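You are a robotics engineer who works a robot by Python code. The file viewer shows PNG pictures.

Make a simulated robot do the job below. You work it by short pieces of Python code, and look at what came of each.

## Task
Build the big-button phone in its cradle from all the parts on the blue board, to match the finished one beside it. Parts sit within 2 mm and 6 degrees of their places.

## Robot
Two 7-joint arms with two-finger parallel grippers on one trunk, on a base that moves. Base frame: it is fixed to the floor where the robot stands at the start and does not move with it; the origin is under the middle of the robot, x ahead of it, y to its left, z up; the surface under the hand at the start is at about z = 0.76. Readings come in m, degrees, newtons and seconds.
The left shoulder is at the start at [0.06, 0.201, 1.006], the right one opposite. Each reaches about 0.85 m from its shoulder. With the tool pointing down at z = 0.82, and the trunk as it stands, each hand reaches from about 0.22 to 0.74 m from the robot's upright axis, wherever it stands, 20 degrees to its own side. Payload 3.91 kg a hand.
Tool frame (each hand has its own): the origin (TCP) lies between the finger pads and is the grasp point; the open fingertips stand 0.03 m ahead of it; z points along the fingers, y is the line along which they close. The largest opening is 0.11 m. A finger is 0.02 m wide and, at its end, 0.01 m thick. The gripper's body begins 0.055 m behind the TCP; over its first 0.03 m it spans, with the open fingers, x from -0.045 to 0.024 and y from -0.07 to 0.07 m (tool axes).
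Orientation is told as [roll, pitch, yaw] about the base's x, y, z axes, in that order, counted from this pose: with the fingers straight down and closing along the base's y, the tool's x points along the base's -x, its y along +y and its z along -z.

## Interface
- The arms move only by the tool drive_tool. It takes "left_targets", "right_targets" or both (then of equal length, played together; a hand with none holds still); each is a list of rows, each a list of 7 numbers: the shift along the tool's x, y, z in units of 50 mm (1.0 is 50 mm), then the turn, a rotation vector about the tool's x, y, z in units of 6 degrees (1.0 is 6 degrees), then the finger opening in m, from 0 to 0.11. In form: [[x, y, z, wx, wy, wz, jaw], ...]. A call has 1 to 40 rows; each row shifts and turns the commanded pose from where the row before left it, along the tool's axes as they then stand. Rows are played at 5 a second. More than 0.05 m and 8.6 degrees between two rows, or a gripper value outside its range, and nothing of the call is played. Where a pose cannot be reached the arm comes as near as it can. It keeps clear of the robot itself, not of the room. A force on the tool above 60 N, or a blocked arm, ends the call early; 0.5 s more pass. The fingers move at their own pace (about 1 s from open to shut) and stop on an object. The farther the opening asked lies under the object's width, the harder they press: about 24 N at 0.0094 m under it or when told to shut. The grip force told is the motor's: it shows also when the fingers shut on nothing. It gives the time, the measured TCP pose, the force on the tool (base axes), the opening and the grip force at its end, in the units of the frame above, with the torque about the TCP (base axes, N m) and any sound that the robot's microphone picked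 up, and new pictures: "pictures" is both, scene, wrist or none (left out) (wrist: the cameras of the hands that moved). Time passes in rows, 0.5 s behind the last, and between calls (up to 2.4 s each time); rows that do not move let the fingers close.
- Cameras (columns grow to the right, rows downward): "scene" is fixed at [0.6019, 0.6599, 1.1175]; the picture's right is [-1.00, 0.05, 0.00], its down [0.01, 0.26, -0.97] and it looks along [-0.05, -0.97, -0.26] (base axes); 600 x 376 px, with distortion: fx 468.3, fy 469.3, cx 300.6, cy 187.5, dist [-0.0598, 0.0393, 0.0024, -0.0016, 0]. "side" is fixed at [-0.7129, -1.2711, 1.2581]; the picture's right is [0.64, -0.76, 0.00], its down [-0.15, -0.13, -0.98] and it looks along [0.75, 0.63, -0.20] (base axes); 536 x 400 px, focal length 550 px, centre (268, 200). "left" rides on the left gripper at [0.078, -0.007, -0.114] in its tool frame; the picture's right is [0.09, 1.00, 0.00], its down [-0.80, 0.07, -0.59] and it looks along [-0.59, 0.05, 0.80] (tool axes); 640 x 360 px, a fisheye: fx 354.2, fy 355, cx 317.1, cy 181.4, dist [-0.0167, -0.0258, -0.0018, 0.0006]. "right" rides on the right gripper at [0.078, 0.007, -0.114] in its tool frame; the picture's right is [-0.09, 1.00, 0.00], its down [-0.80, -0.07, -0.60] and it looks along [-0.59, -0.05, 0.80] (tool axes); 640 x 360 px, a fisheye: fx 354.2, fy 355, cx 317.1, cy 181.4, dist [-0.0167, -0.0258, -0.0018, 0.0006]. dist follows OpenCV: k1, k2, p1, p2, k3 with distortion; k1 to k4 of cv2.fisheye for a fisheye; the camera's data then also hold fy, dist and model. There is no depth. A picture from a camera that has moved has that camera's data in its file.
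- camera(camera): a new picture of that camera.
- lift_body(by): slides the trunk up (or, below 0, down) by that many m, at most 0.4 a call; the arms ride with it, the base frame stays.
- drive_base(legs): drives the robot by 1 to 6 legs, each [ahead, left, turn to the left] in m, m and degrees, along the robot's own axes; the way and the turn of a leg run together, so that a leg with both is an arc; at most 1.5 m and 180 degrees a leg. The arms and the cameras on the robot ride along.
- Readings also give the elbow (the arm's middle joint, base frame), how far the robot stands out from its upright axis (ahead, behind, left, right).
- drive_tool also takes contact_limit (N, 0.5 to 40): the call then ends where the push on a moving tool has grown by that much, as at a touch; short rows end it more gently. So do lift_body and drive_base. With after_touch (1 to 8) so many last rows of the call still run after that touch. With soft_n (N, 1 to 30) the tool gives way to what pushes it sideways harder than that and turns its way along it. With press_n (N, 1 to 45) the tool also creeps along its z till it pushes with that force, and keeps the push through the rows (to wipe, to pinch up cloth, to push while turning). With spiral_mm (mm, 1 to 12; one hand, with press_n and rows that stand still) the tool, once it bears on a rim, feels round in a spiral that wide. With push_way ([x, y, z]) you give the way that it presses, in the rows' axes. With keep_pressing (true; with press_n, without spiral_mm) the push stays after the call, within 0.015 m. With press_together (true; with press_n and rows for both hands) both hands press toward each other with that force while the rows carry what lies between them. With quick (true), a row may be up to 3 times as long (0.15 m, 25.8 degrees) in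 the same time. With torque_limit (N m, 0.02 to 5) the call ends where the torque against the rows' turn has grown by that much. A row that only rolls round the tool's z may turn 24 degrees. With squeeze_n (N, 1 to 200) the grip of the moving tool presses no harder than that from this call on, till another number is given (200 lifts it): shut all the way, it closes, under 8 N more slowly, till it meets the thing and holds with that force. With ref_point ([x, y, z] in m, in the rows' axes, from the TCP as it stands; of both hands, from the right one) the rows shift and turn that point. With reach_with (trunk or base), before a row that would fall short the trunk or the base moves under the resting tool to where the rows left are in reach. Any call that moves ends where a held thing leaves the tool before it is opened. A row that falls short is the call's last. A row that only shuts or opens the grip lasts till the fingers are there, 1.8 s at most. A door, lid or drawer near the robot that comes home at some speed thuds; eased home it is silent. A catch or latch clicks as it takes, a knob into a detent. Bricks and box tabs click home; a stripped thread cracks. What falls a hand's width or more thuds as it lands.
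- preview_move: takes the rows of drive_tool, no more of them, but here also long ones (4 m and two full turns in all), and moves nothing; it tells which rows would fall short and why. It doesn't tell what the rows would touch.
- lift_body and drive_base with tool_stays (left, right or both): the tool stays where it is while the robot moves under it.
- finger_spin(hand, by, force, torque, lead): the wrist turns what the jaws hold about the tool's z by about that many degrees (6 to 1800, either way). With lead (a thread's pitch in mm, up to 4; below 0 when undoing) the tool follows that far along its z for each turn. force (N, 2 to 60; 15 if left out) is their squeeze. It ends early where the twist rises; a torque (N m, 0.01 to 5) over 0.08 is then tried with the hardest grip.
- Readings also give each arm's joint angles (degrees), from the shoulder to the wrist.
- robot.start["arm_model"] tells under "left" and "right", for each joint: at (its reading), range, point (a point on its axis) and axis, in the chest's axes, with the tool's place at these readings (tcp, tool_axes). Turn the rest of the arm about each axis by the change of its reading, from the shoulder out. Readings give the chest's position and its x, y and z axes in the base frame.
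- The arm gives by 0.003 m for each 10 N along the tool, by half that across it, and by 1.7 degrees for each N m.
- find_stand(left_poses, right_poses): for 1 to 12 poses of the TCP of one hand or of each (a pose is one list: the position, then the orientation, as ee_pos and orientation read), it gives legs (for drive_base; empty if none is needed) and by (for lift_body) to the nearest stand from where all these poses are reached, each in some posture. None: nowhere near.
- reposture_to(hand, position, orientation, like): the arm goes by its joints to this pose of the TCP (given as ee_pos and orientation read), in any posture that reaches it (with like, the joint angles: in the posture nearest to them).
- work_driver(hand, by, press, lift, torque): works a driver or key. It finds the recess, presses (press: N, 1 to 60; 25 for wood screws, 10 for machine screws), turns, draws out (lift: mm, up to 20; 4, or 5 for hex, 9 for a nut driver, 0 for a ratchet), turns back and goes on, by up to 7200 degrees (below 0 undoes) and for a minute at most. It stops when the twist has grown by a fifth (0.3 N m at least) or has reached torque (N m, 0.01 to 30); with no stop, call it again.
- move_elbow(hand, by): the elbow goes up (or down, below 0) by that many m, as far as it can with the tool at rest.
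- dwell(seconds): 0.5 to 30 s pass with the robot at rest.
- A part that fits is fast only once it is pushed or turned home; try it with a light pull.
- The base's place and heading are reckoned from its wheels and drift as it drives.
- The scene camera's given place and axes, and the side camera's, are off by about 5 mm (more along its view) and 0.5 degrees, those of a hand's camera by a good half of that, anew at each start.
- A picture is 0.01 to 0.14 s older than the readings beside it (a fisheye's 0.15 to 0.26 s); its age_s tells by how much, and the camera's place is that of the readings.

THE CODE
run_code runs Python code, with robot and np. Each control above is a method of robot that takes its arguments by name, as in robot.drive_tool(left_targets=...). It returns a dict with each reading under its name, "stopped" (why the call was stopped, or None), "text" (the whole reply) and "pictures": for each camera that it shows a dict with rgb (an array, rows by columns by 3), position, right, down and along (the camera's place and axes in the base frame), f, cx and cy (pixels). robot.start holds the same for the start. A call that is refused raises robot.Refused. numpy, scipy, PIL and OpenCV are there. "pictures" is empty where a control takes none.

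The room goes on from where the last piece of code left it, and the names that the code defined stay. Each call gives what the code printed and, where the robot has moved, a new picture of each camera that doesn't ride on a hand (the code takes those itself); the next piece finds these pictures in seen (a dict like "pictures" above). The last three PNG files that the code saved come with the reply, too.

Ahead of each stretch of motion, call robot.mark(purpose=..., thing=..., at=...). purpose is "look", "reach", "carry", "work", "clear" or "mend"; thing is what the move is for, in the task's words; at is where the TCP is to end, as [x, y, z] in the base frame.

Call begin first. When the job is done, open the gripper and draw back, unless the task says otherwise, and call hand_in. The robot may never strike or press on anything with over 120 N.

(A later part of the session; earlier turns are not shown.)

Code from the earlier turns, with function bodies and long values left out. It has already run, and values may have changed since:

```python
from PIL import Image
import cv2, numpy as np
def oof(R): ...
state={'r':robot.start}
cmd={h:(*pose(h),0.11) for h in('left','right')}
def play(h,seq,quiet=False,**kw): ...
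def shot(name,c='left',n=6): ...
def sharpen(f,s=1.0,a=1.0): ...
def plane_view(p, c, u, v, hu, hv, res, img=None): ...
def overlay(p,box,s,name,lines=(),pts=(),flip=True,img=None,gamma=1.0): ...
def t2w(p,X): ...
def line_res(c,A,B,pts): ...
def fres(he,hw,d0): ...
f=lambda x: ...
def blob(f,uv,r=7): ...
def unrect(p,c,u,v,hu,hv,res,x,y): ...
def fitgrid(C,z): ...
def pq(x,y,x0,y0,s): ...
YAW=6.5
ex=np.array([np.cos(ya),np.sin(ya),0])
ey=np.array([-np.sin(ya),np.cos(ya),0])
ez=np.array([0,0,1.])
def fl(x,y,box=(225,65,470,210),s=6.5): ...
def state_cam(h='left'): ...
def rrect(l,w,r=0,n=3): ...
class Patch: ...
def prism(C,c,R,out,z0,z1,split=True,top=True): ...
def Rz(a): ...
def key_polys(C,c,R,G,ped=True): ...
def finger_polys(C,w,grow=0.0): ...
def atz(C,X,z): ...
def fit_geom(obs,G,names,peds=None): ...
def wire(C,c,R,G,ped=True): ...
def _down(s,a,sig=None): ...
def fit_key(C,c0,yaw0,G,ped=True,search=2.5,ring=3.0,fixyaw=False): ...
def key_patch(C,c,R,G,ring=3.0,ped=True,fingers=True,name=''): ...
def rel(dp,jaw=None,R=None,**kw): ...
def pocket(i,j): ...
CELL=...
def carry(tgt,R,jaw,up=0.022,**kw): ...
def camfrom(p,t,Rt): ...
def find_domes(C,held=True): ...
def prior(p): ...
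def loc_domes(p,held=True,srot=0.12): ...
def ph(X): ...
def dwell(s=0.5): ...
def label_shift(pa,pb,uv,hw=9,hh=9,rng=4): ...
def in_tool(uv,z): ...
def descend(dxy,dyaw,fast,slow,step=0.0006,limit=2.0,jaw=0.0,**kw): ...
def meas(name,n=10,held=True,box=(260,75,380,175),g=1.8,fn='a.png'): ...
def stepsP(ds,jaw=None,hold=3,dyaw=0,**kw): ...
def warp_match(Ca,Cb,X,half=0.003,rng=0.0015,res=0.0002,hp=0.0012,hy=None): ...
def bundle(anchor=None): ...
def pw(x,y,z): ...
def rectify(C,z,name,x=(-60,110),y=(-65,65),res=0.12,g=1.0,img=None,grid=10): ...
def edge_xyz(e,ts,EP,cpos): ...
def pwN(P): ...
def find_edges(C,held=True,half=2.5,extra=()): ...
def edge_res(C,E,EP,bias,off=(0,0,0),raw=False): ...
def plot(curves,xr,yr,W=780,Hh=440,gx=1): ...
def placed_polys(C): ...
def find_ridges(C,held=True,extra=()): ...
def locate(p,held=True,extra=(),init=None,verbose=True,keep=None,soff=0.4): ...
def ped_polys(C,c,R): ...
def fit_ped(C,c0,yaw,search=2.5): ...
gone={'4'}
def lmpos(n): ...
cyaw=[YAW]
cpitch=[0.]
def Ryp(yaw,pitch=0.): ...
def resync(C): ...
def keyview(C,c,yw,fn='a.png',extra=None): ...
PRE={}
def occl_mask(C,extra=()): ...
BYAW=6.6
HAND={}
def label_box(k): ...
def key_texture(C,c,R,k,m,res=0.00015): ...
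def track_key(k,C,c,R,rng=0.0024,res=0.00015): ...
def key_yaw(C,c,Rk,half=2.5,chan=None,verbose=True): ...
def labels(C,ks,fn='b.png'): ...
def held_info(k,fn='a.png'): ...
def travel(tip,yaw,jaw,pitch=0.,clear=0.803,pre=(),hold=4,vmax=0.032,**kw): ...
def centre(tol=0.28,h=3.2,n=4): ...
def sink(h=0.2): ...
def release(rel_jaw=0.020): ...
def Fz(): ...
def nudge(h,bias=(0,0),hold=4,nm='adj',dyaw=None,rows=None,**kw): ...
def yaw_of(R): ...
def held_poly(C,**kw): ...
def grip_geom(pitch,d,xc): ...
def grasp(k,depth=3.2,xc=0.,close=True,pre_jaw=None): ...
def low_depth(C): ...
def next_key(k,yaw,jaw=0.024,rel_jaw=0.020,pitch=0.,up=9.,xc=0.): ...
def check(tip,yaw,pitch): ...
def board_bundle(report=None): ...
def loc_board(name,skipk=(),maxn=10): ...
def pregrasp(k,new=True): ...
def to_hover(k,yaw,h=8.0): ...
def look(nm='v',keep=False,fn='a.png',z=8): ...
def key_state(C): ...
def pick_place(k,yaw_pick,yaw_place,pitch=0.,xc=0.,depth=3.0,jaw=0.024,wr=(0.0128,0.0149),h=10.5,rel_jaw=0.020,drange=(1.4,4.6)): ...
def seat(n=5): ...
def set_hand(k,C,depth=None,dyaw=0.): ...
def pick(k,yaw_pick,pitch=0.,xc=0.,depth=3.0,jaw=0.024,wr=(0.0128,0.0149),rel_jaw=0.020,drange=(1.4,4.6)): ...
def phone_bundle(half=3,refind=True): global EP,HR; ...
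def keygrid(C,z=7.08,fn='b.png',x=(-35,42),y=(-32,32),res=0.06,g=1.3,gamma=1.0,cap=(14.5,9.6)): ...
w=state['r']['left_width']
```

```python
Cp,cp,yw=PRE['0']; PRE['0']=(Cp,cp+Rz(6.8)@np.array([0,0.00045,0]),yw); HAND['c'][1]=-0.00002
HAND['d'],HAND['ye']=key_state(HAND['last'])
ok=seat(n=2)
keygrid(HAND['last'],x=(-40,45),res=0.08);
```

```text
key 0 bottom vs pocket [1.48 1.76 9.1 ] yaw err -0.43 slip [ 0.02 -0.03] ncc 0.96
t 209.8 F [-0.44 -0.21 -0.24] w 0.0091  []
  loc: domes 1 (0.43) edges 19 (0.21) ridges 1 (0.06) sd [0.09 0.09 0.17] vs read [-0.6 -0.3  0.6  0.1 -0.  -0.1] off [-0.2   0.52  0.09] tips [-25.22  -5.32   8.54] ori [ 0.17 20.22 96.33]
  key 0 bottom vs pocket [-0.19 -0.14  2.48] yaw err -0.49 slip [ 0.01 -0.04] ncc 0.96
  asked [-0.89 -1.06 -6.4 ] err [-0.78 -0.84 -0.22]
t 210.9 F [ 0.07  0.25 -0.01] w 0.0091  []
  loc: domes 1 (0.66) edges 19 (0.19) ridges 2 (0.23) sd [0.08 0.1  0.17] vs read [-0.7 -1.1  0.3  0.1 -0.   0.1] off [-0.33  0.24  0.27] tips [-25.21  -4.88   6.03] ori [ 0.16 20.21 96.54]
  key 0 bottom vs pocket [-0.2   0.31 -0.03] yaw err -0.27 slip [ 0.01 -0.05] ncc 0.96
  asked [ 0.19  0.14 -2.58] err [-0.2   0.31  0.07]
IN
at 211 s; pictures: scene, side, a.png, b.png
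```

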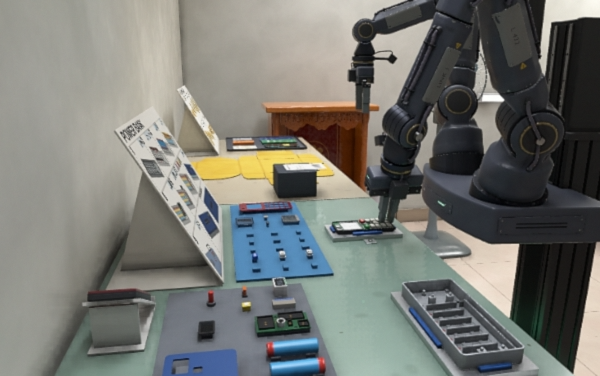

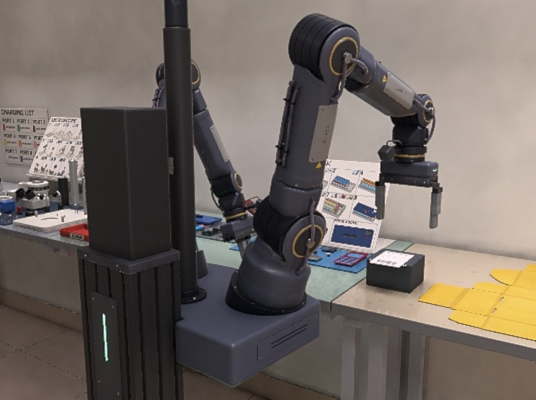

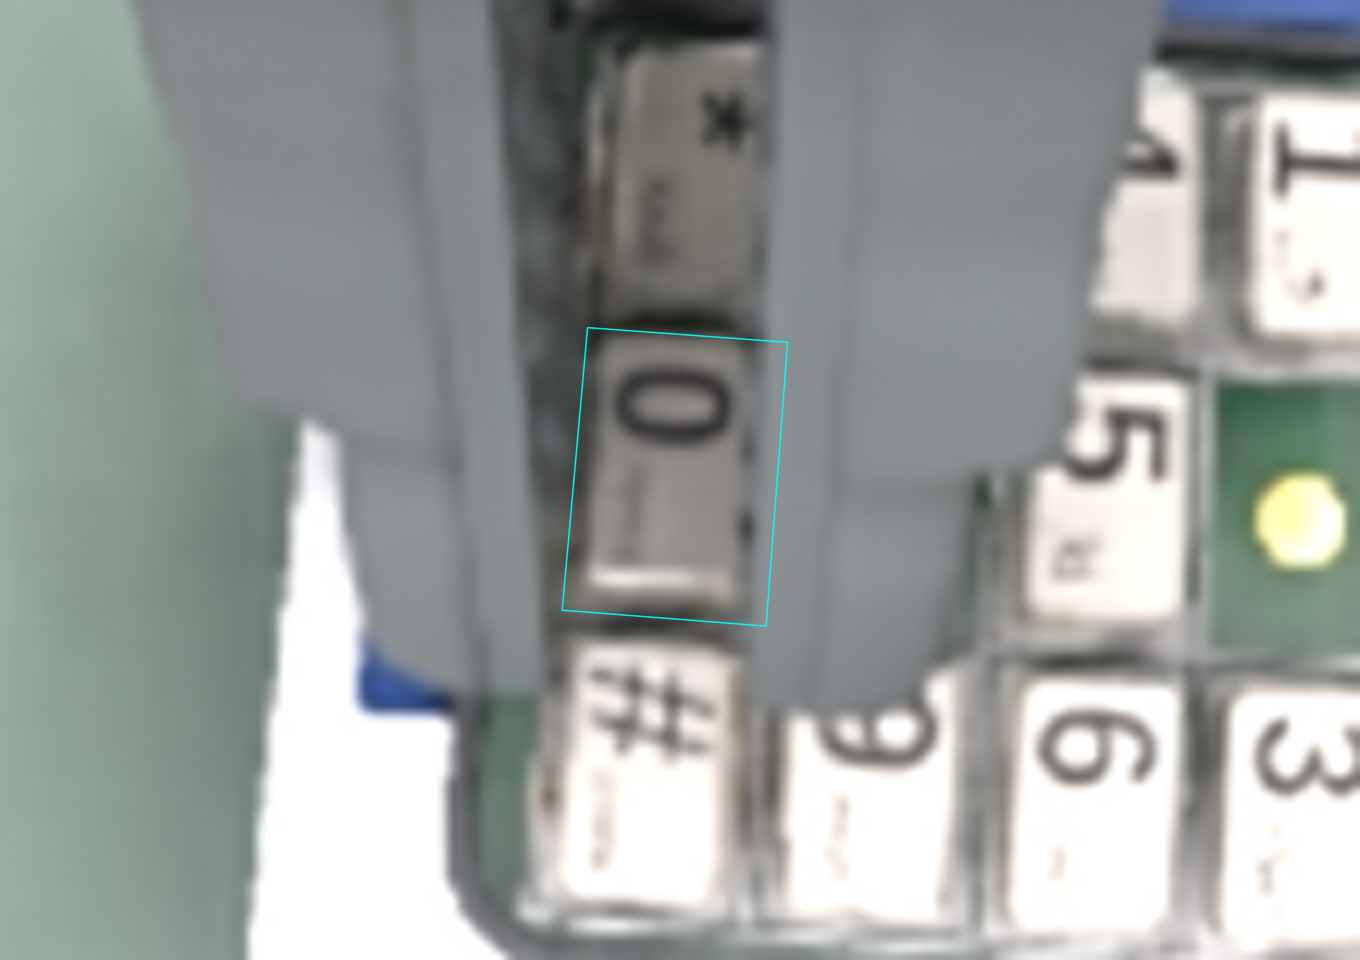

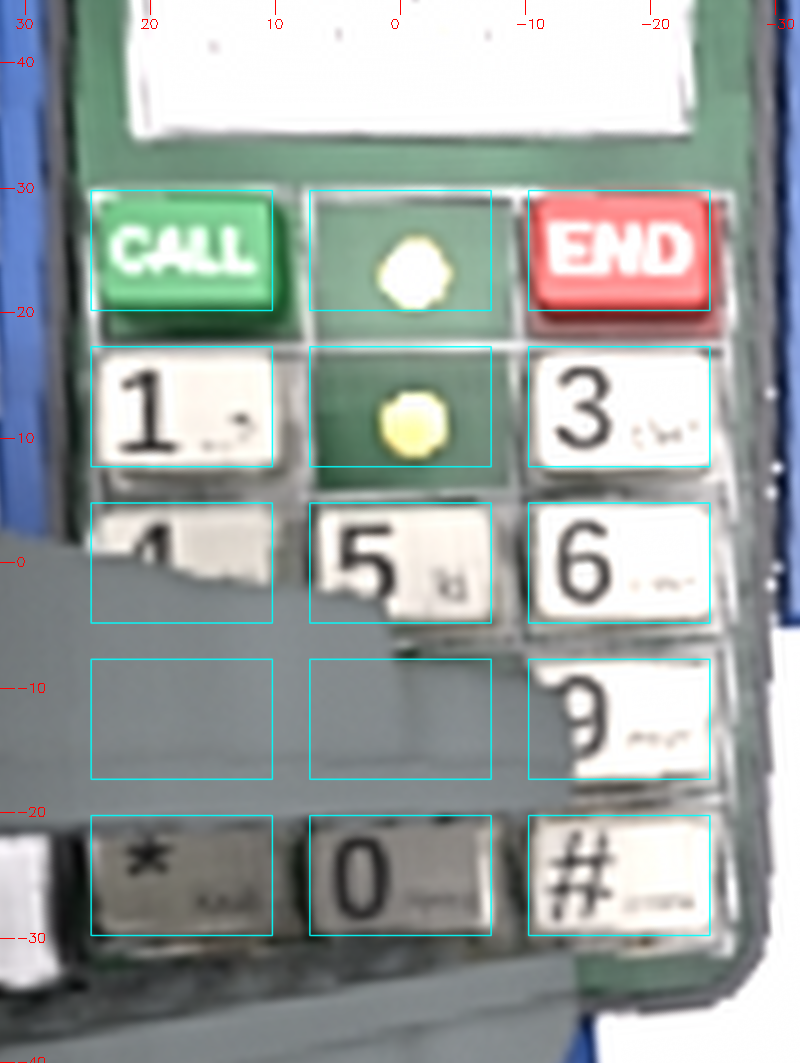

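```python
def grasp(k,depth=3.2,xc=0.,close=True,pre_jaw=None,lead=np.zeros(3),tail=1):
    C,c,_=PRE[k]; p,Q,j=cmd['left']; tip=t2w(C,[0,0,.03])[0]; xoff,dc=grip_geom(cpitch[0],depth,xc)
    want=BYAW+90*round((cyaw[0]-BYAW)/90); dy=(want-yaw_of(C['tcp'][1])+180)%360-180; cyaw[0]+=dy; R=Rz(dy)@Q
    d=c-lead-ez*dc/1e3+Rz(want)@np.array([xoff/1e3,0,0])-tip; jj=j if pre_jaw is None else pre_jaw; tc=p+Q@[0,0,.03]-R@[0,0,.03]
    seq=[(tc+d*[1,1,.6],R,jj),(tc+d,R,jj),(tc+d,R,jj),(tc+d,R,jj)]
    seq+=[(tc+d,R,0.0)]*(1+tail) if close else [(tc+d,R,jj)]*2
    return play('left',seq)
def pick(k,yaw_pick,pitch=0.,xc=0.,depth=3.0,jaw=0.024,wr=(0.0128,0.0149),rel_jaw=0.020,drange=(1.4,4.6)):
    C=next_key(k,yaw_pick,jaw=jaw,pitch=pitch,xc=xc,rel_jaw=rel_jaw)
    xoff,dc=grip_geom(pitch,-9,xc); e=PRE[k][1]-t2w(C,[0,0,.03])[0]+Rz(yaw_pick)@[xoff/1e3,0,0]-ez*dc/1e3; print('  e',(e*1e3).round(2))
    if np.abs(e).max()>0.005 or C['fits'][k][2]>16: print('STOP before grasp',e); return False
    grasp(k,depth=depth,xc=xc,lead=0.45*e); held_info(k,fn='b.png')
    if not(drange[0]<HAND['depth']<drange[1] and wr[0]<state['r']['left_width']<wr[1]): print('STOP after grasp'); return False
    return True
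if pick('MENU',BYAW+90,pitch=20.,xc=3.3,depth=3.2,jaw=0.020,wr=(0.008,0.0102),rel_jaw=0.015,drange=(1.9,4.3)):
    C=to_hover('MENU',YAW+90,h=11.0)
    keygrid(C,x=(-40,45),res=0.08,fn='c.png');
```

```text
t 216.0 stop None pos [0.6406, -0.1481, 0.8195] ori [0.1, 20.4, 96.3] F [0.1, 0.0, 1.0] w 0.02 g 0.0 q [9.0, 56.1, -15.8, 58.5, 15.4, 65.0, 72.1]
    ["left joints allow a turn about the tool's z of: [270.0, -110.0]"]
    err mm [-0.5  0.2 -0.4] deg [-0.41  0.05 -0.33]
  board: ['MENU', '8', 'p5', '2', 'p3'] worst px 1.4 vs read [ 0.2 -1.3  1.2 -0.   0.  -0.1] mean [ 0. -1.  1.] sd [0.36 0.33 0.34] dzp 6.74
  key MENU rel tips (phone axes) [ -0.77   5.87 -12.97] yaws [ 3.1  4.8  6.3  7.6 10. ] tool [ 0.04 20.38 96.23] fit 7.0
  e [-0.75 -0.12 -0.61]
t 218.1 stop None pos [0.6401, -0.1475, 0.8061] ori [0.3, 20.3, 97.1] F [0.0, 0.3, -0.2] w 0.0089 g 8.8 q [9.3, 57.1, -15.8, 59.1, 15.6, 63.4, 72.2]
    ["left joints allow a turn about the tool's z of: [270.0, -110.0]"]
    err mm [-0.5  1.5 -2.5] deg [-0.33  0.24  0.01]
  board: ['8', 'p5', '2', 'p3'] worst px 0.1 vs read [-0.7 -1.7  1.  -0.   0.  -0. ] mean [ 0. -1.  1.] sd [0.36 0.33 0.33] dzp 6.75
  in hand: top centre [-6.87  0.18 26.62] raw y 0.85 depth 4.19 corners along [-16.8   1.6] ncc 0.55 moved [-2.13  1.26  0.  ] yaw 96.88
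t 221.8 stop None pos [0.4096, -0.3006, 0.8246] ori [0.1, 20.1, 96.5] F [-0.2, 0.3, -0.1] w 0.0089 g 8.5 q [-10.2, 30.2, -14.9, 122.8, 17.0, 26.6, 78.6]
    ["left joints allow a turn about the tool's z of: [320.0, -140.0]"]
    err mm [0.2 0.9 1. ] deg [-0.11  0.08 -0.32]
  loc: domes 1 (0.04) edges 20 (0.19) ridges 0 (0.00) sd [0.1  0.12 0.08] vs read [-0.2 -0.5  0.5  0.1 -0.   0. ] off [-0.21  0.23  0.19] tips [25.68 -7.5  17.98] ori [ 0.08 19.89 96.48]
  key MENU bottom vs pocket [ 0.52  0.14 12.52] yaw err -0.34 slip [-0.11  0.01] ncc 0.63
at 222 s; pictures: scene, side, b.png, a.png, c.png
```

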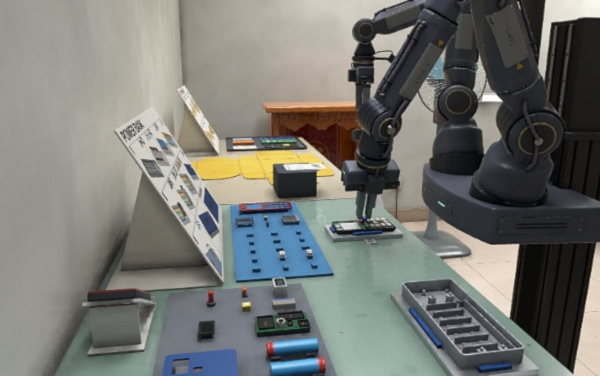

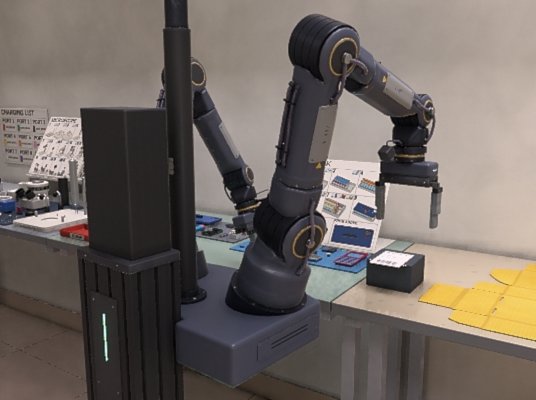

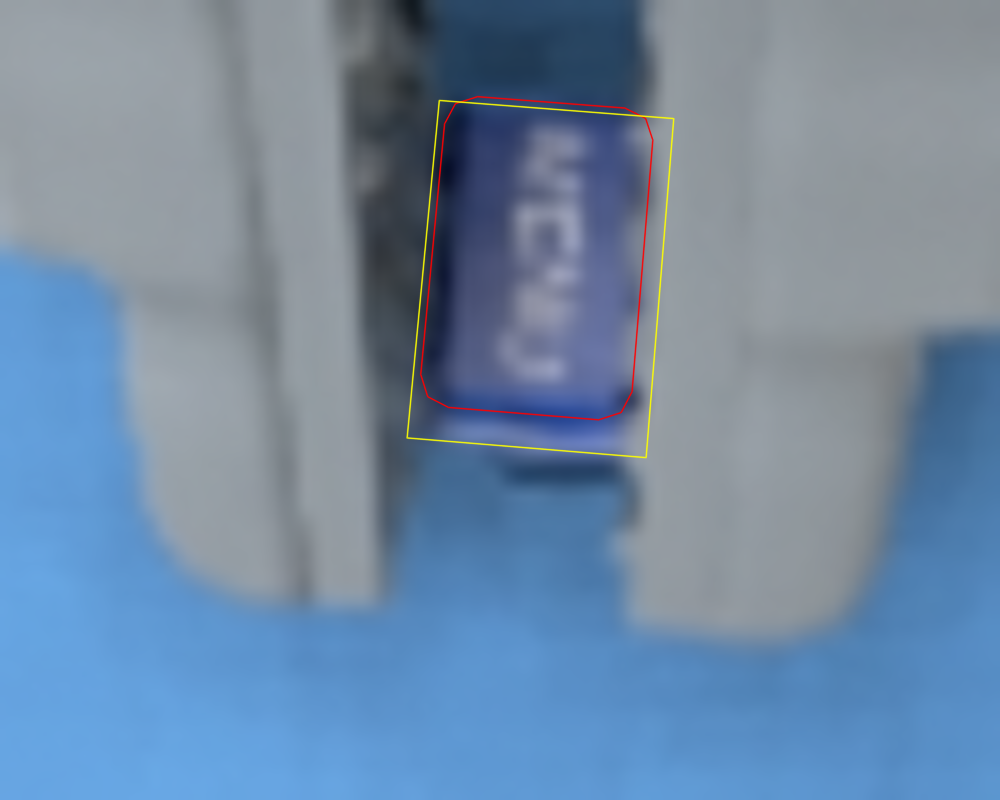

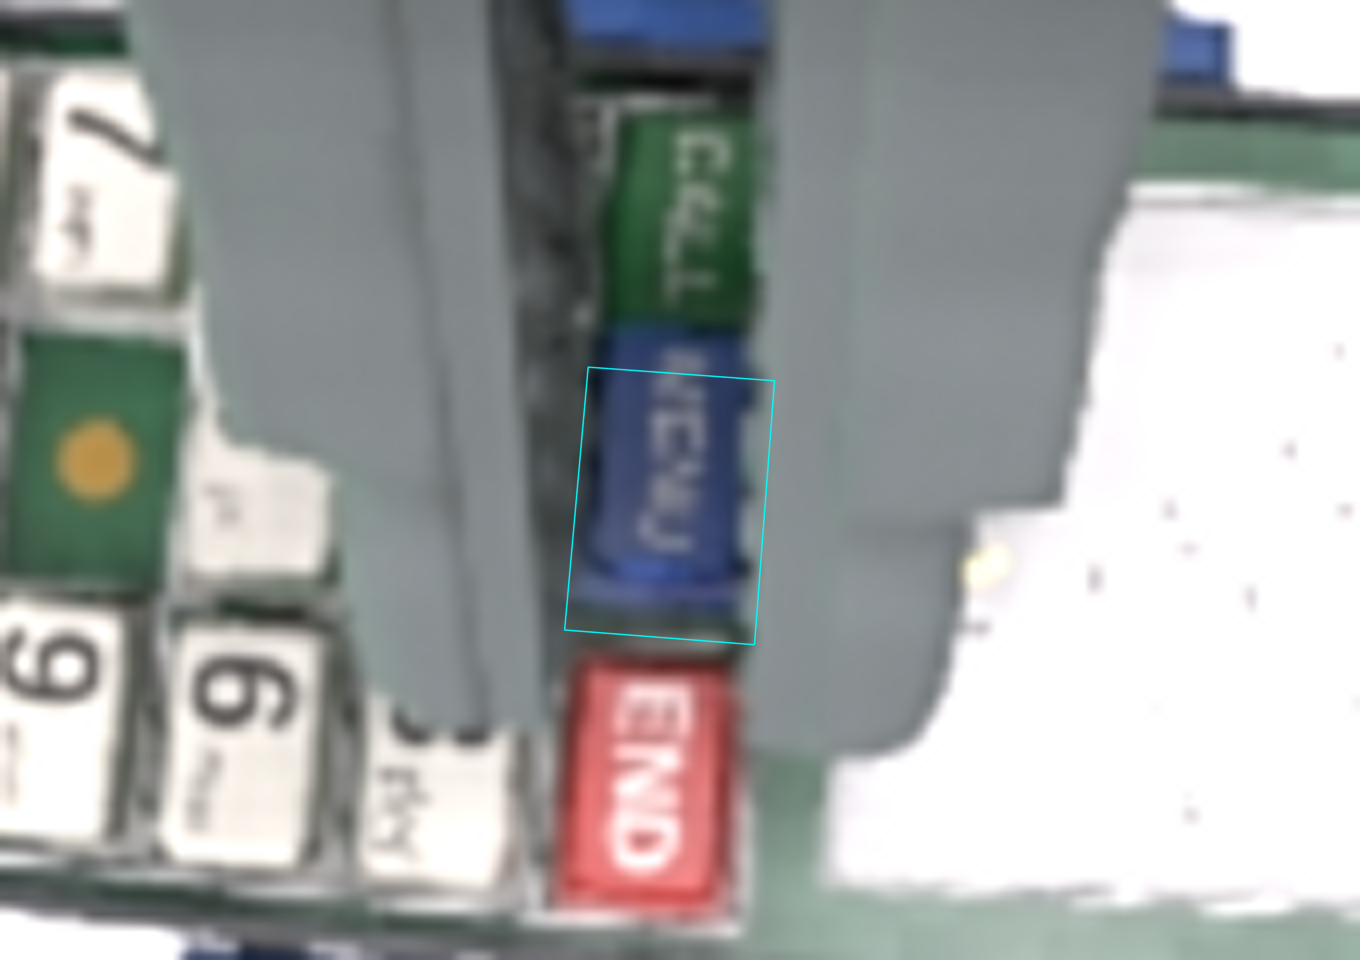

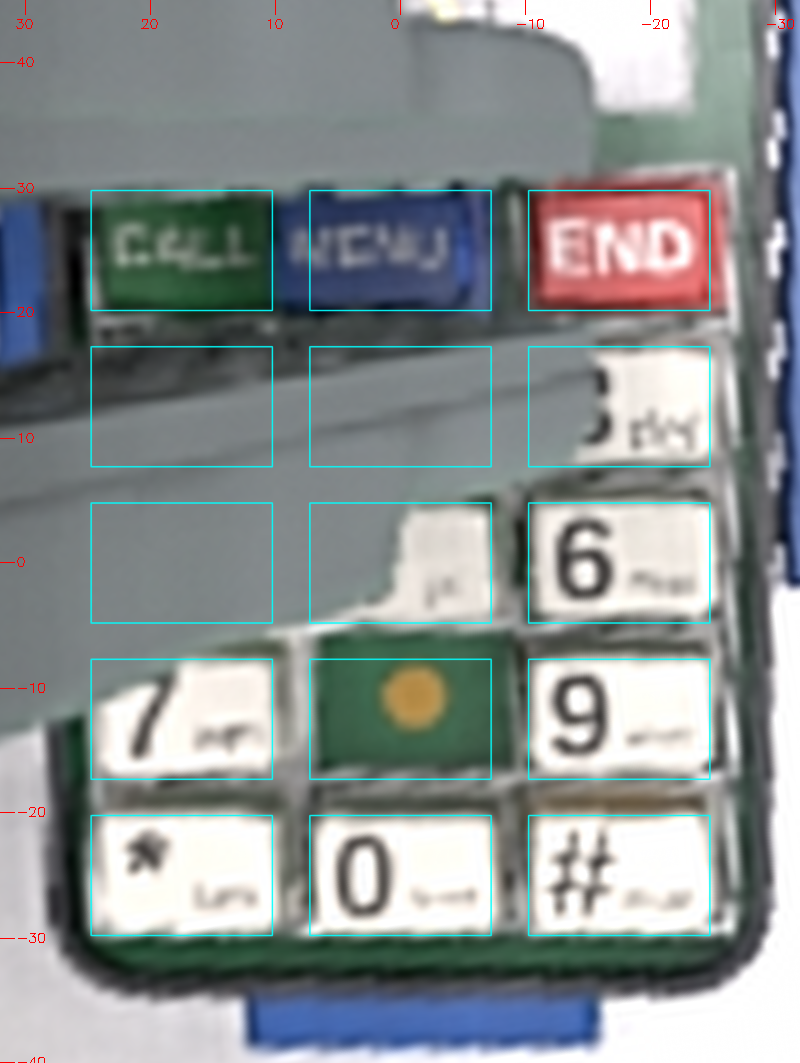

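```python
C=HAND['last']; t,R=C['tcp']; c=t+R@HAND['c']; Rk=R@HAND['R']
def kv(C,c,Rk,g=2.0):
    im=plane_view(C,c,-Rk[:,1],Rk[:,0],0.011,0.008,0.00004,sharpen(C['f32'],1,.8)*g).copy()[:400,:550]
    o=rrect(9.6,14.5); o=np.vstack([o,o[:1]]); uv=np.c_[(11-o[:,1])/0.04,(8-o[:,0])/0.04]
    cv2.polylines(im,[np.round(uv*16).astype(np.int32)],False,(255,0,0),1,cv2.LINE_AA,4); cv2.drawMarker(im,(275,200),(255,255,0),cv2.MARKER_CROSS,30,1); return im
C2=HAND['C']; t2,R2=C2['tcp']
Cp,cp,_=PRE['MENU']
ims=[kv(Cp,cp,Rz(BYAW),1.2),kv(C2,t2+R2@HAND['c'],R2@HAND['R'],1.7),kv(C,c,Rk),kv(C,pocket(*CELL['END'])+ez*0.00708,Rz(YAW),1.0)]
Image.fromarray(np.vstack([np.hstack(ims[:2]),np.hstack(ims[2:])])).save('a.png')
```

```text
at 222 s; pictures: a.png
```

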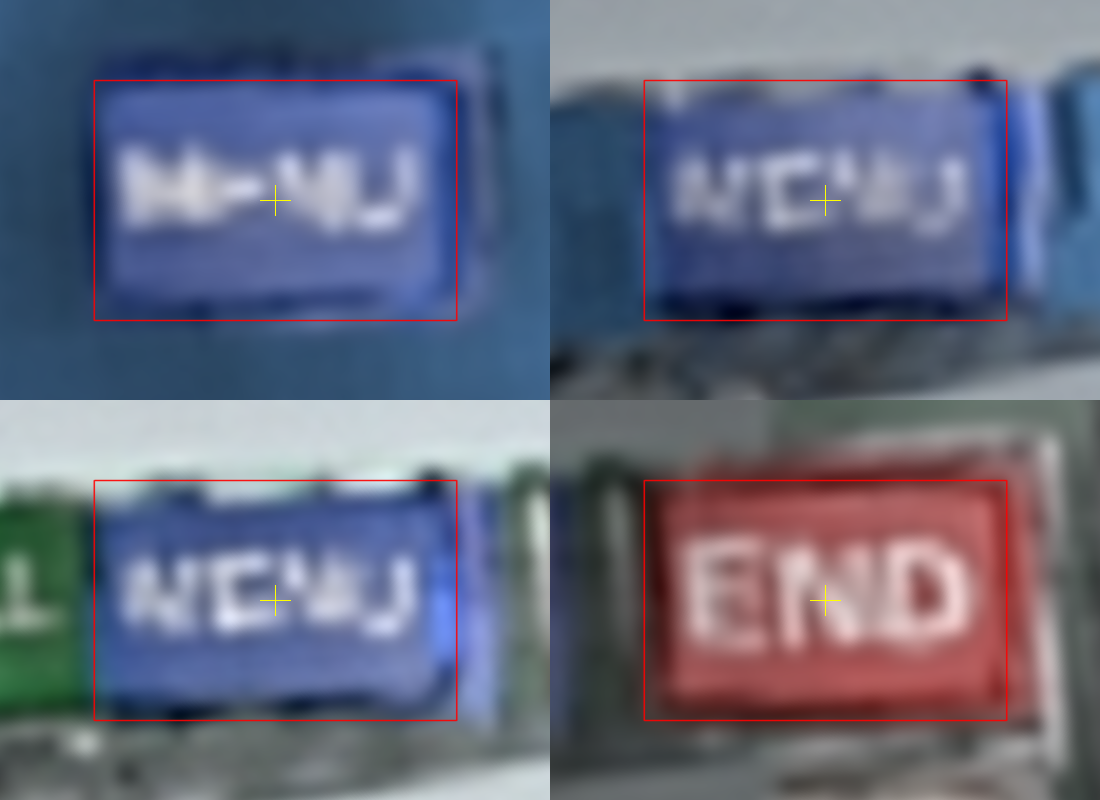

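```python
c=c+ex*0.00025+ey*0.00025; PRE['MENU']=(C,c,BYAW); HAND['c']=R.T@(c-t); print(HAND['c']*1e3)
HAND['d'],HAND['ye']=key_state(C)
ok=seat(n=2)
keygrid(HAND['last'],x=(-40,45),res=0.08);
```

```text
[-7.101  -0.0651 26.5336]
  key MENU bottom vs pocket [ 0.77  0.39 12.52] yaw err -0.34 slip [-0.  0.] ncc 1.00
t 223.1 F [-0.18 -0.04 -0.23] w 0.0089  []
  loc: domes 1 (0.08) edges 19 (0.23) ridges 0 (0.00) sd [0.12 0.1  0.08] vs read [-1.  -1.1  0.2  0.2 -0.1 -0. ] off [-0.26  0.28  0.12] tips [25.57 -8.01  7.74] ori [-0.05 19.9  96.42]
  key MENU bottom vs pocket [ 0.68 -0.12  2.28] yaw err -0.35 slip [-0.01 -0.  ] ncc 1.00
  asked [-0.46 -0.24 -9.82] err [ 0.37 -0.28 -0.42]
t 224.2 F [-0.53  0.46  2.19] w 0.0089  []
  loc: domes 1 (0.06) edges 18 (0.22) ridges 0 (0.00) sd [0.11 0.09 0.08] vs read [-0.3 -0.8  0.6  0.1 -0.1 -0. ] off [-0.08  0.34  0.13] tips [24.59 -7.85  5.51] ori [ 0.07 19.95 96.44]
  key MENU bottom vs pocket [-0.32  0.04  0.04] yaw err -0.37 slip [-0.01  0.  ] ncc 0.99
  asked [-0.68  0.12 -2.38] err [-0.32  0.04  0.14]
IN
at 224 s; pictures: scene, side, a.png, b.png
```

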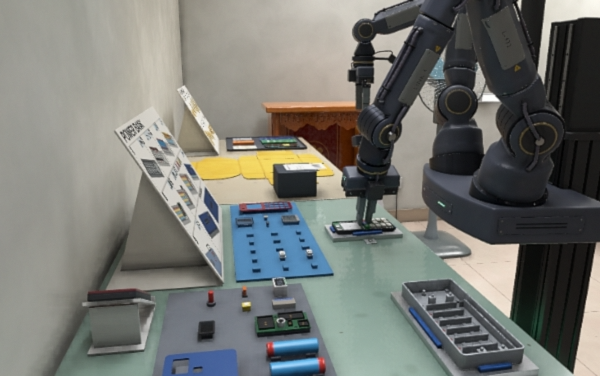

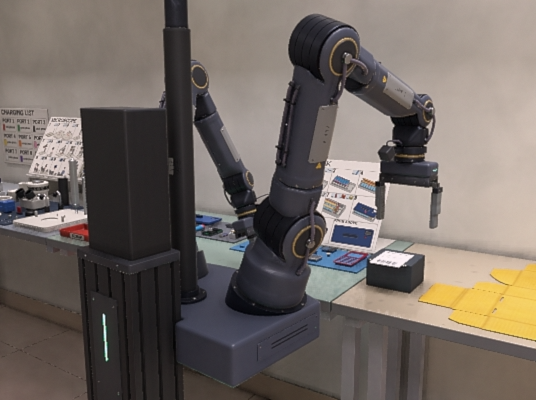

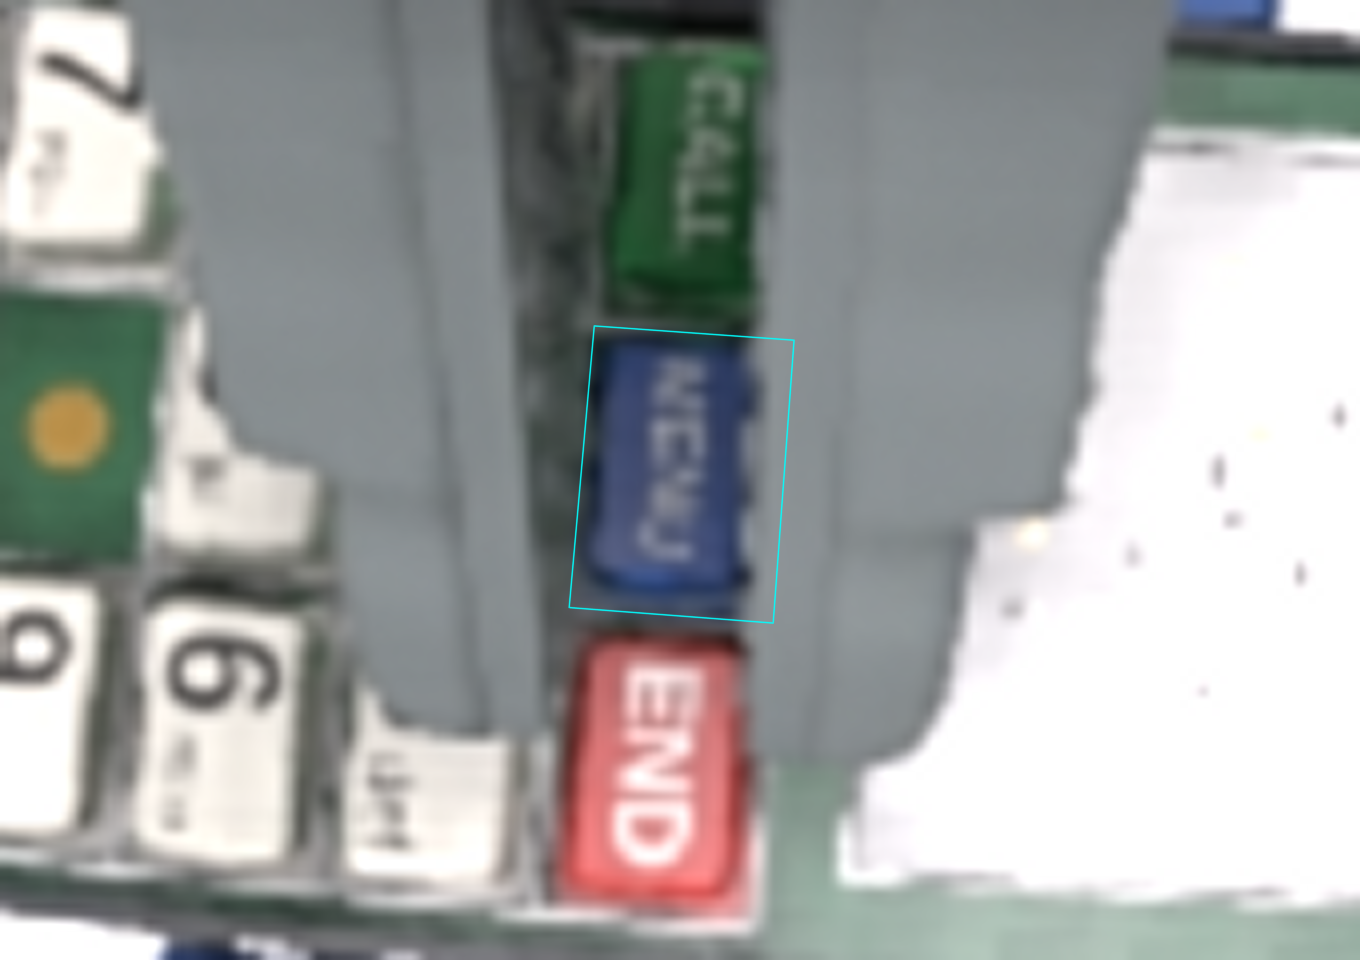

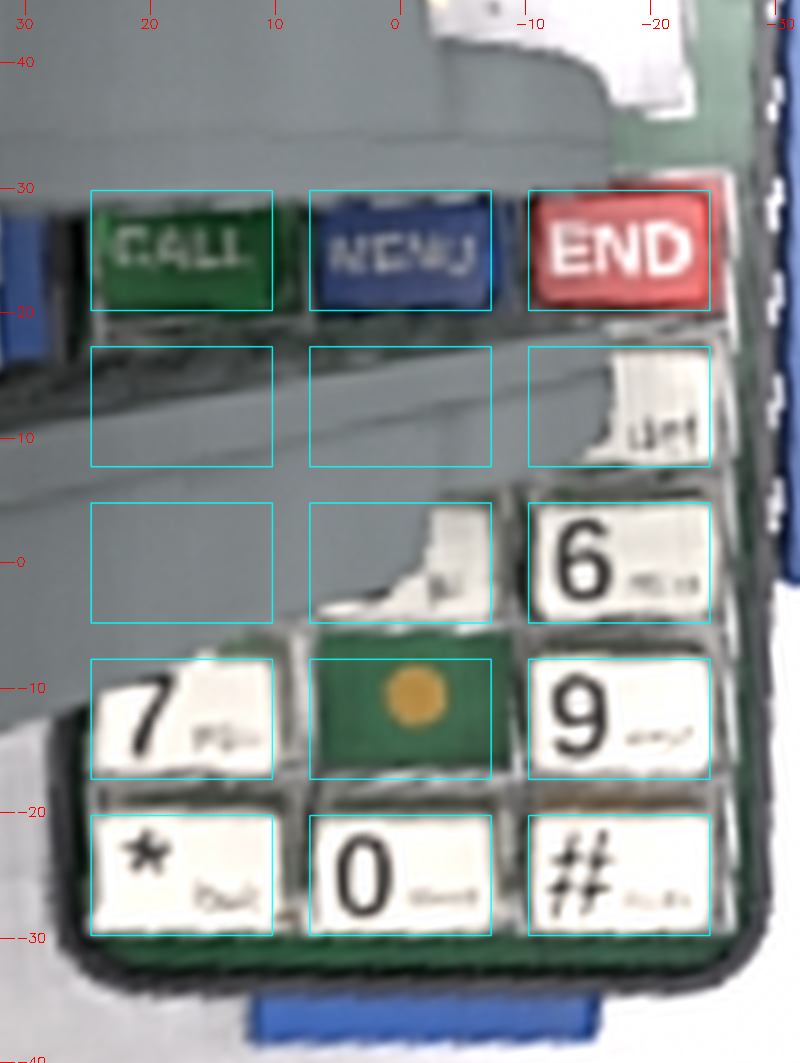

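```python
def shallow_pre(k,rel_jaw,depth=1.4):
    yaw=BYAW+90; C=next_key(k,yaw,jaw=0.020,pitch=0.,xc=0.,rel_jaw=rel_jaw,up=7.)
    e=PRE[k][1]-t2w(C,[0,0,.03])[0]+ez*7/1e3; print('  e',(e*1e3).round(2))
    if np.abs(e).max()>0.005 or C['fits'][k][2]>16: print('STOP before grasp',e); return False
    grasp(k,depth=depth,xc=0,close=False,lead=0.45*e); return True
if shallow_pre('2',0.015):
    shot('pre2b',n=12); C=loc_board('pre2b'); resync(C); print('depth',low_depth(C),'key rel tips',((PRE['2'][1]-t2w(C,[0,0,.03])[0])@np.array([ex,ey,ez]).T*1e3).round(2),oof(C['tcp'][1]))
    overlay(C,(250,60,390,180),8,'b.png',img=C['f32']*1.4);
```

```text
t 228.5 stop None pos [0.541, -0.163, 0.8147] ori [0.1, 0.1, 96.4] F [-0.2, 0.2, 0.4] w 0.0199 g 0.1 q [-10.9, 45.2, -30.5, 90.7, 2.2, 44.4, 84.3]
    ["left joints allow a turn about the tool's z of: [300.0, -130.0]"]
    err mm [ 1.2  1.8 -1.6] deg [-0.11  0.09 -0.2 ]
  board: ['2', 'p6', '8', 'p5', 'pMENU', 'p#', 'pEND'] worst px 0.3 vs read [-0.3 -1.1  0.7  0.  -0.   0.1] mean [ 0. -1.  1.] sd [0.3  0.31 0.23] dzp 6.79
  key 2 rel tips (phone axes) [-0.62 -0.87 -6.36] yaws [7.2 7.  6.8 6.6 7.  6.7 7.  7.6 6.2 6.4 7.  4.3] tool [ 0.08  0.13 96.52] fit 10.3
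  e [-0.51 -0.93  0.64]
t 229.8 stop None pos [0.5407, -0.165, 0.8065] ori [0.1, 0.1, 96.4] F [-1.6, 0.3, -1.1] w 0.0199 g 0.1 q [-10.3, 46.2, -30.2, 90.8, 2.5, 43.3, 84.1]
    ["left joints allow a turn about the tool's z of: [300.0, -130.0]"]
    err mm [ 0.6  0.1 -1.8] deg [-0.11  0.09 -0.28]
  board: ['2', 'p6', '8', 'p5', 'pMENU', 'p#', 'pEND'] worst px 0.3 vs read [ 0.3 -0.9  1.   0.  -0.1  0.1] mean [ 0. -1.  1.] sd [0.3  0.31 0.21] dzp 6.81
depth 2.17798030102645 key rel tips [-0.89 -0.34  2.17] [ 0.046   0.0566 96.5419]
at 230 s; pictures: scene, side, a.png, b.png
```

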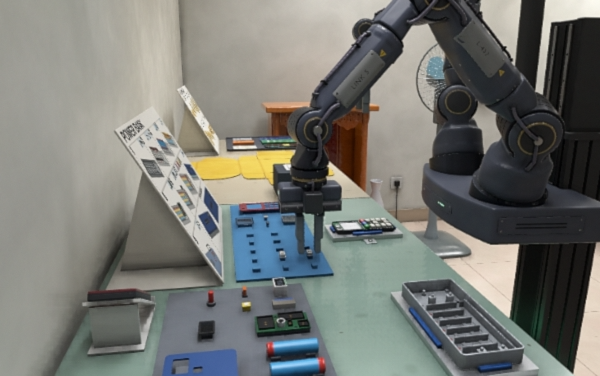

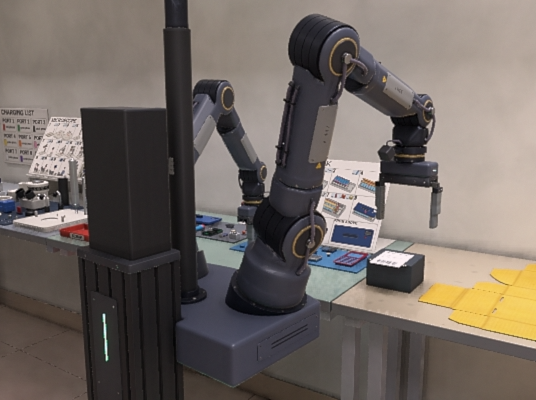

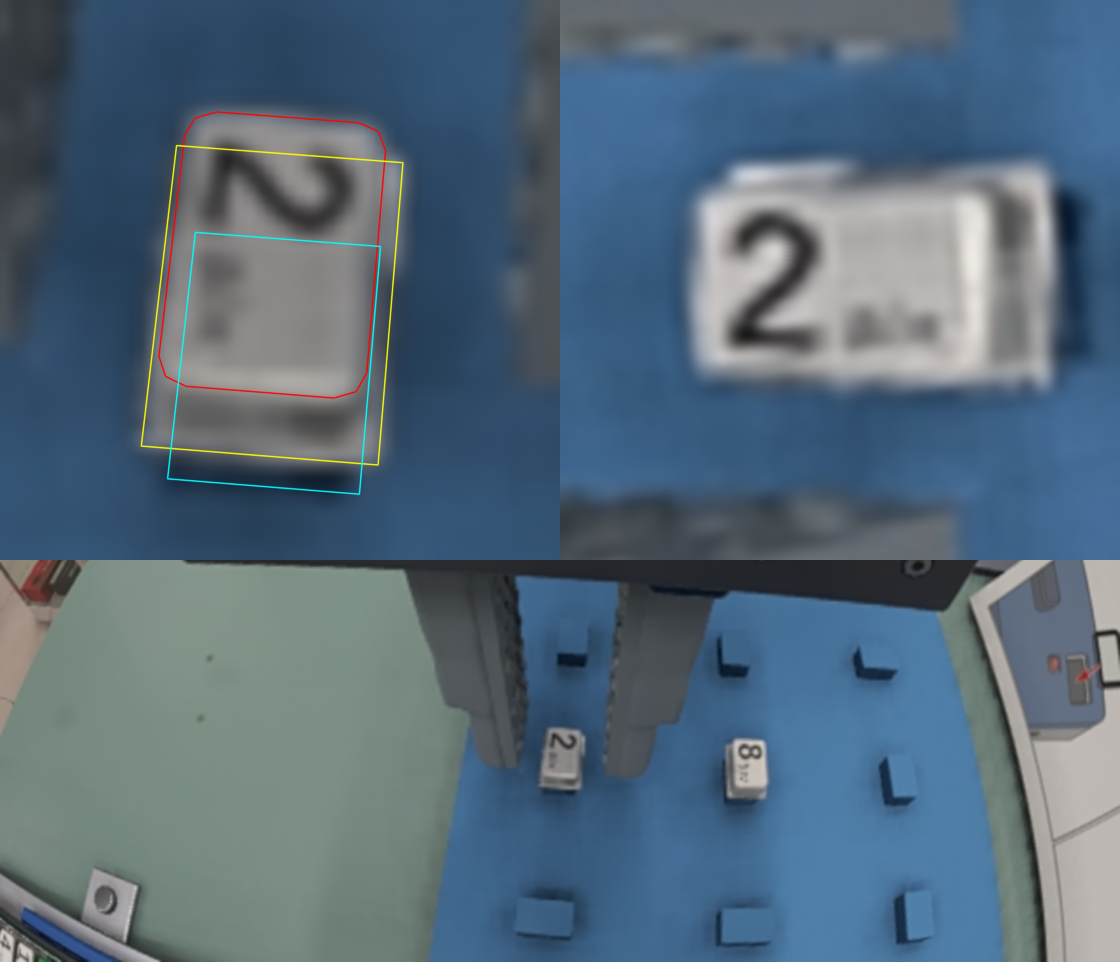

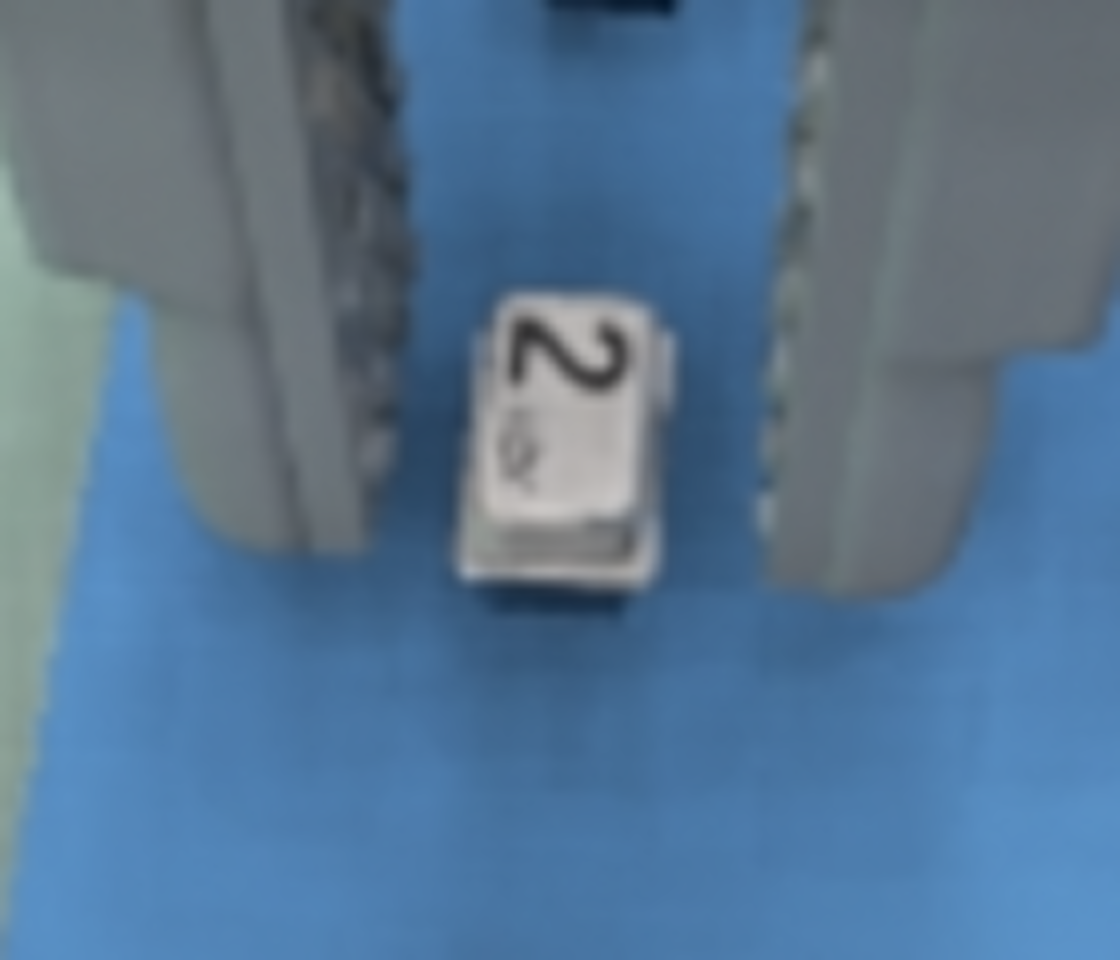

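```python
stepsP([(-0.4,0,0.8),(0,0,0),(0,0,0,0.0),(0,0,0,0.0)],hold=0)
C=held_info('2',fn='c.png'); print(state['r']['left_width'],state['r']['left_contact_force'])
```

```text
t 231.5 stop None pos [0.5406, -0.1654, 0.8068] ori [0.2, 0.1, 96.3] F [0.6, 0.5, 1.5] w 0.0092 g 8.2 q [-10.4, 46.2, -30.2, 90.6, 2.5, 43.6, 84.2]
    ["left joints allow a turn about the tool's z of: [300.0, -130.0]"]
    err mm [ 0.3 -0.3 -1.8] deg [-0.12  0.19 -0.38]
  board: ['p6', '8', 'p5', 'p1', 'pMENU', 'p#', 'pEND'] worst px 0.4 vs read [-0.  -0.9  0.8  0.  -0.   0.1] mean [ 0.  -1.   0.9] sd [0.3  0.32 0.23] dzp 6.83
  in hand: top centre [ 0.12 -0.11 28.  ] raw y -0.14 depth 2.00 corners along [-9.7  9.9] ncc 0.98 moved [1.01 0.23 0.  ] yaw 96.44
0.0092 [0.6, 0.5, 1.5]
at 232 s; pictures: scene, side, c.png
```

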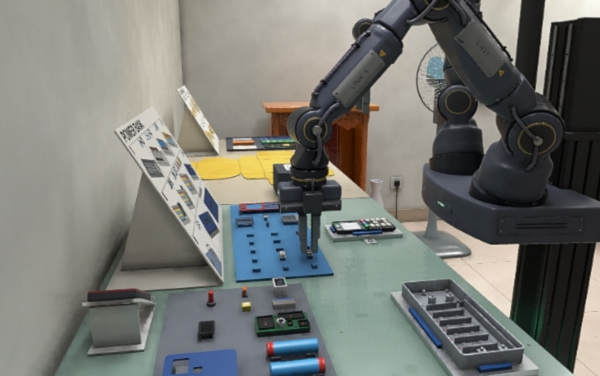

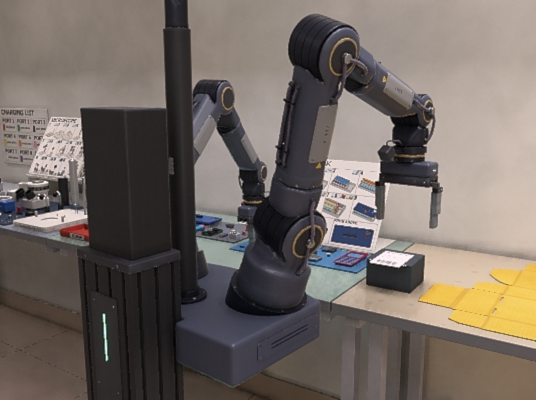

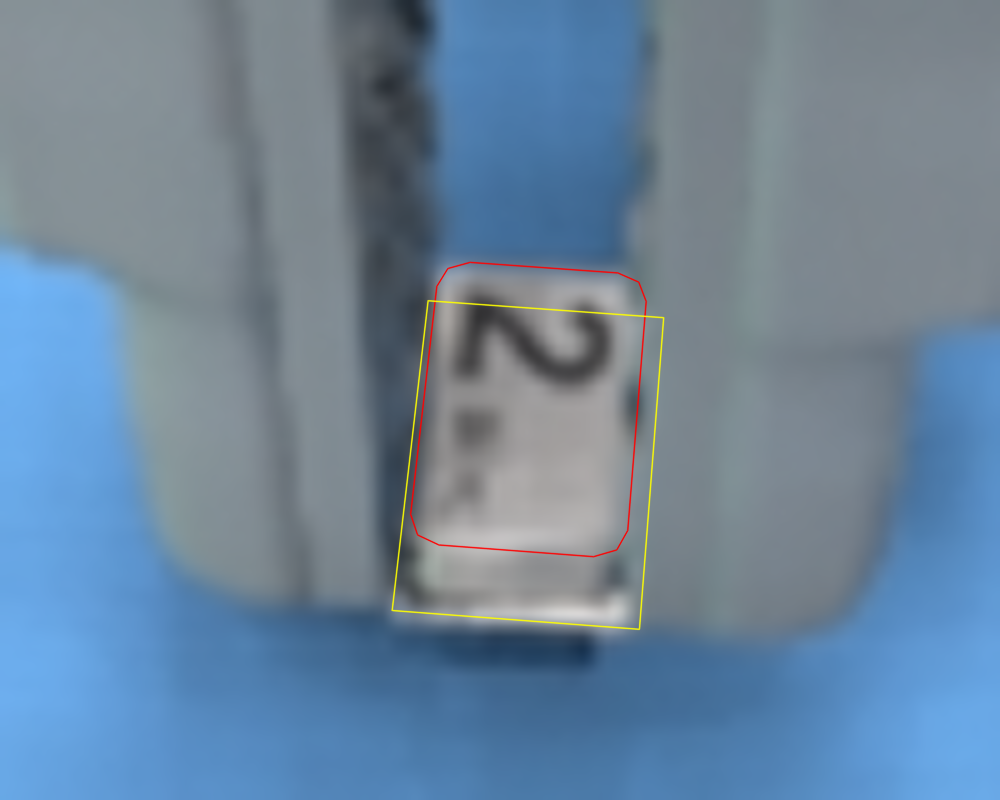

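```python
C=to_hover('2',YAW+90,h=11.5)
d=HAND['d']
if HAND['slip']<0.4 and np.abs(d[:2]).max()<5:
    dz=4.2-d[2]; g=0.6
    nudge(4.2,bias=tuple(d[:2]*(1-g)),rows=[(-d[0]*g,-d[1]*g,dz*0.3),(0,0,dz*0.7)])
keygrid(HAND['last'],x=(-40,45),res=0.08);
```

```text
t 234.6 stop None pos [0.3953, -0.3038, 0.8264] ori [0.3, 0.0, 96.4] F [0.2, -0.2, 0.0] w 0.0092 g 7.4 q [-38.9, 36.4, -33.6, 122.9, -0.8, 29.3, 107.5]
    ["left joints allow a turn about the tool's z of: [340.0, -120.0]"]
    err mm [-1.7  1.7  1.7] deg [-0.03  0.3   0.06]
  loc: domes 1 (0.03) edges 16 (0.19) ridges 0 (0.00) sd [0.12 0.11 0.09] vs read [ 0.7 -1.   0.1  0.2 -0.1  0.1] off [-0.19  0.5   0.18] tips [11.31  1.67 17.02] ori [ 0.21 -0.17 96.48]
  key 2 bottom vs pocket [-1.07  1.58 12.72] yaw err 0.13 slip [0.   0.01] ncc 0.97
t 235.9 F [-0.3   0.06 -0.28] w 0.0092  []
  loc: domes 1 (0.01) edges 16 (0.21) ridges 0 (0.00) sd [0.1  0.09 0.08] vs read [ 0.3 -0.5  1.2  0.1 -0.1  0. ] off [-0.23  0.52  0.2 ] tips [12.23  0.48  8.5 ] ori [ 0.22 -0.11 96.48]
  key 2 bottom vs pocket [-0.14  0.39  4.19] yaw err 0.14 slip [0.01 0.01] ncc 0.97
  asked [ 0.64 -0.95 -8.52] err [ 0.29 -0.24 -0.01]
at 236 s; pictures: scene, side, a.png, b.png
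```

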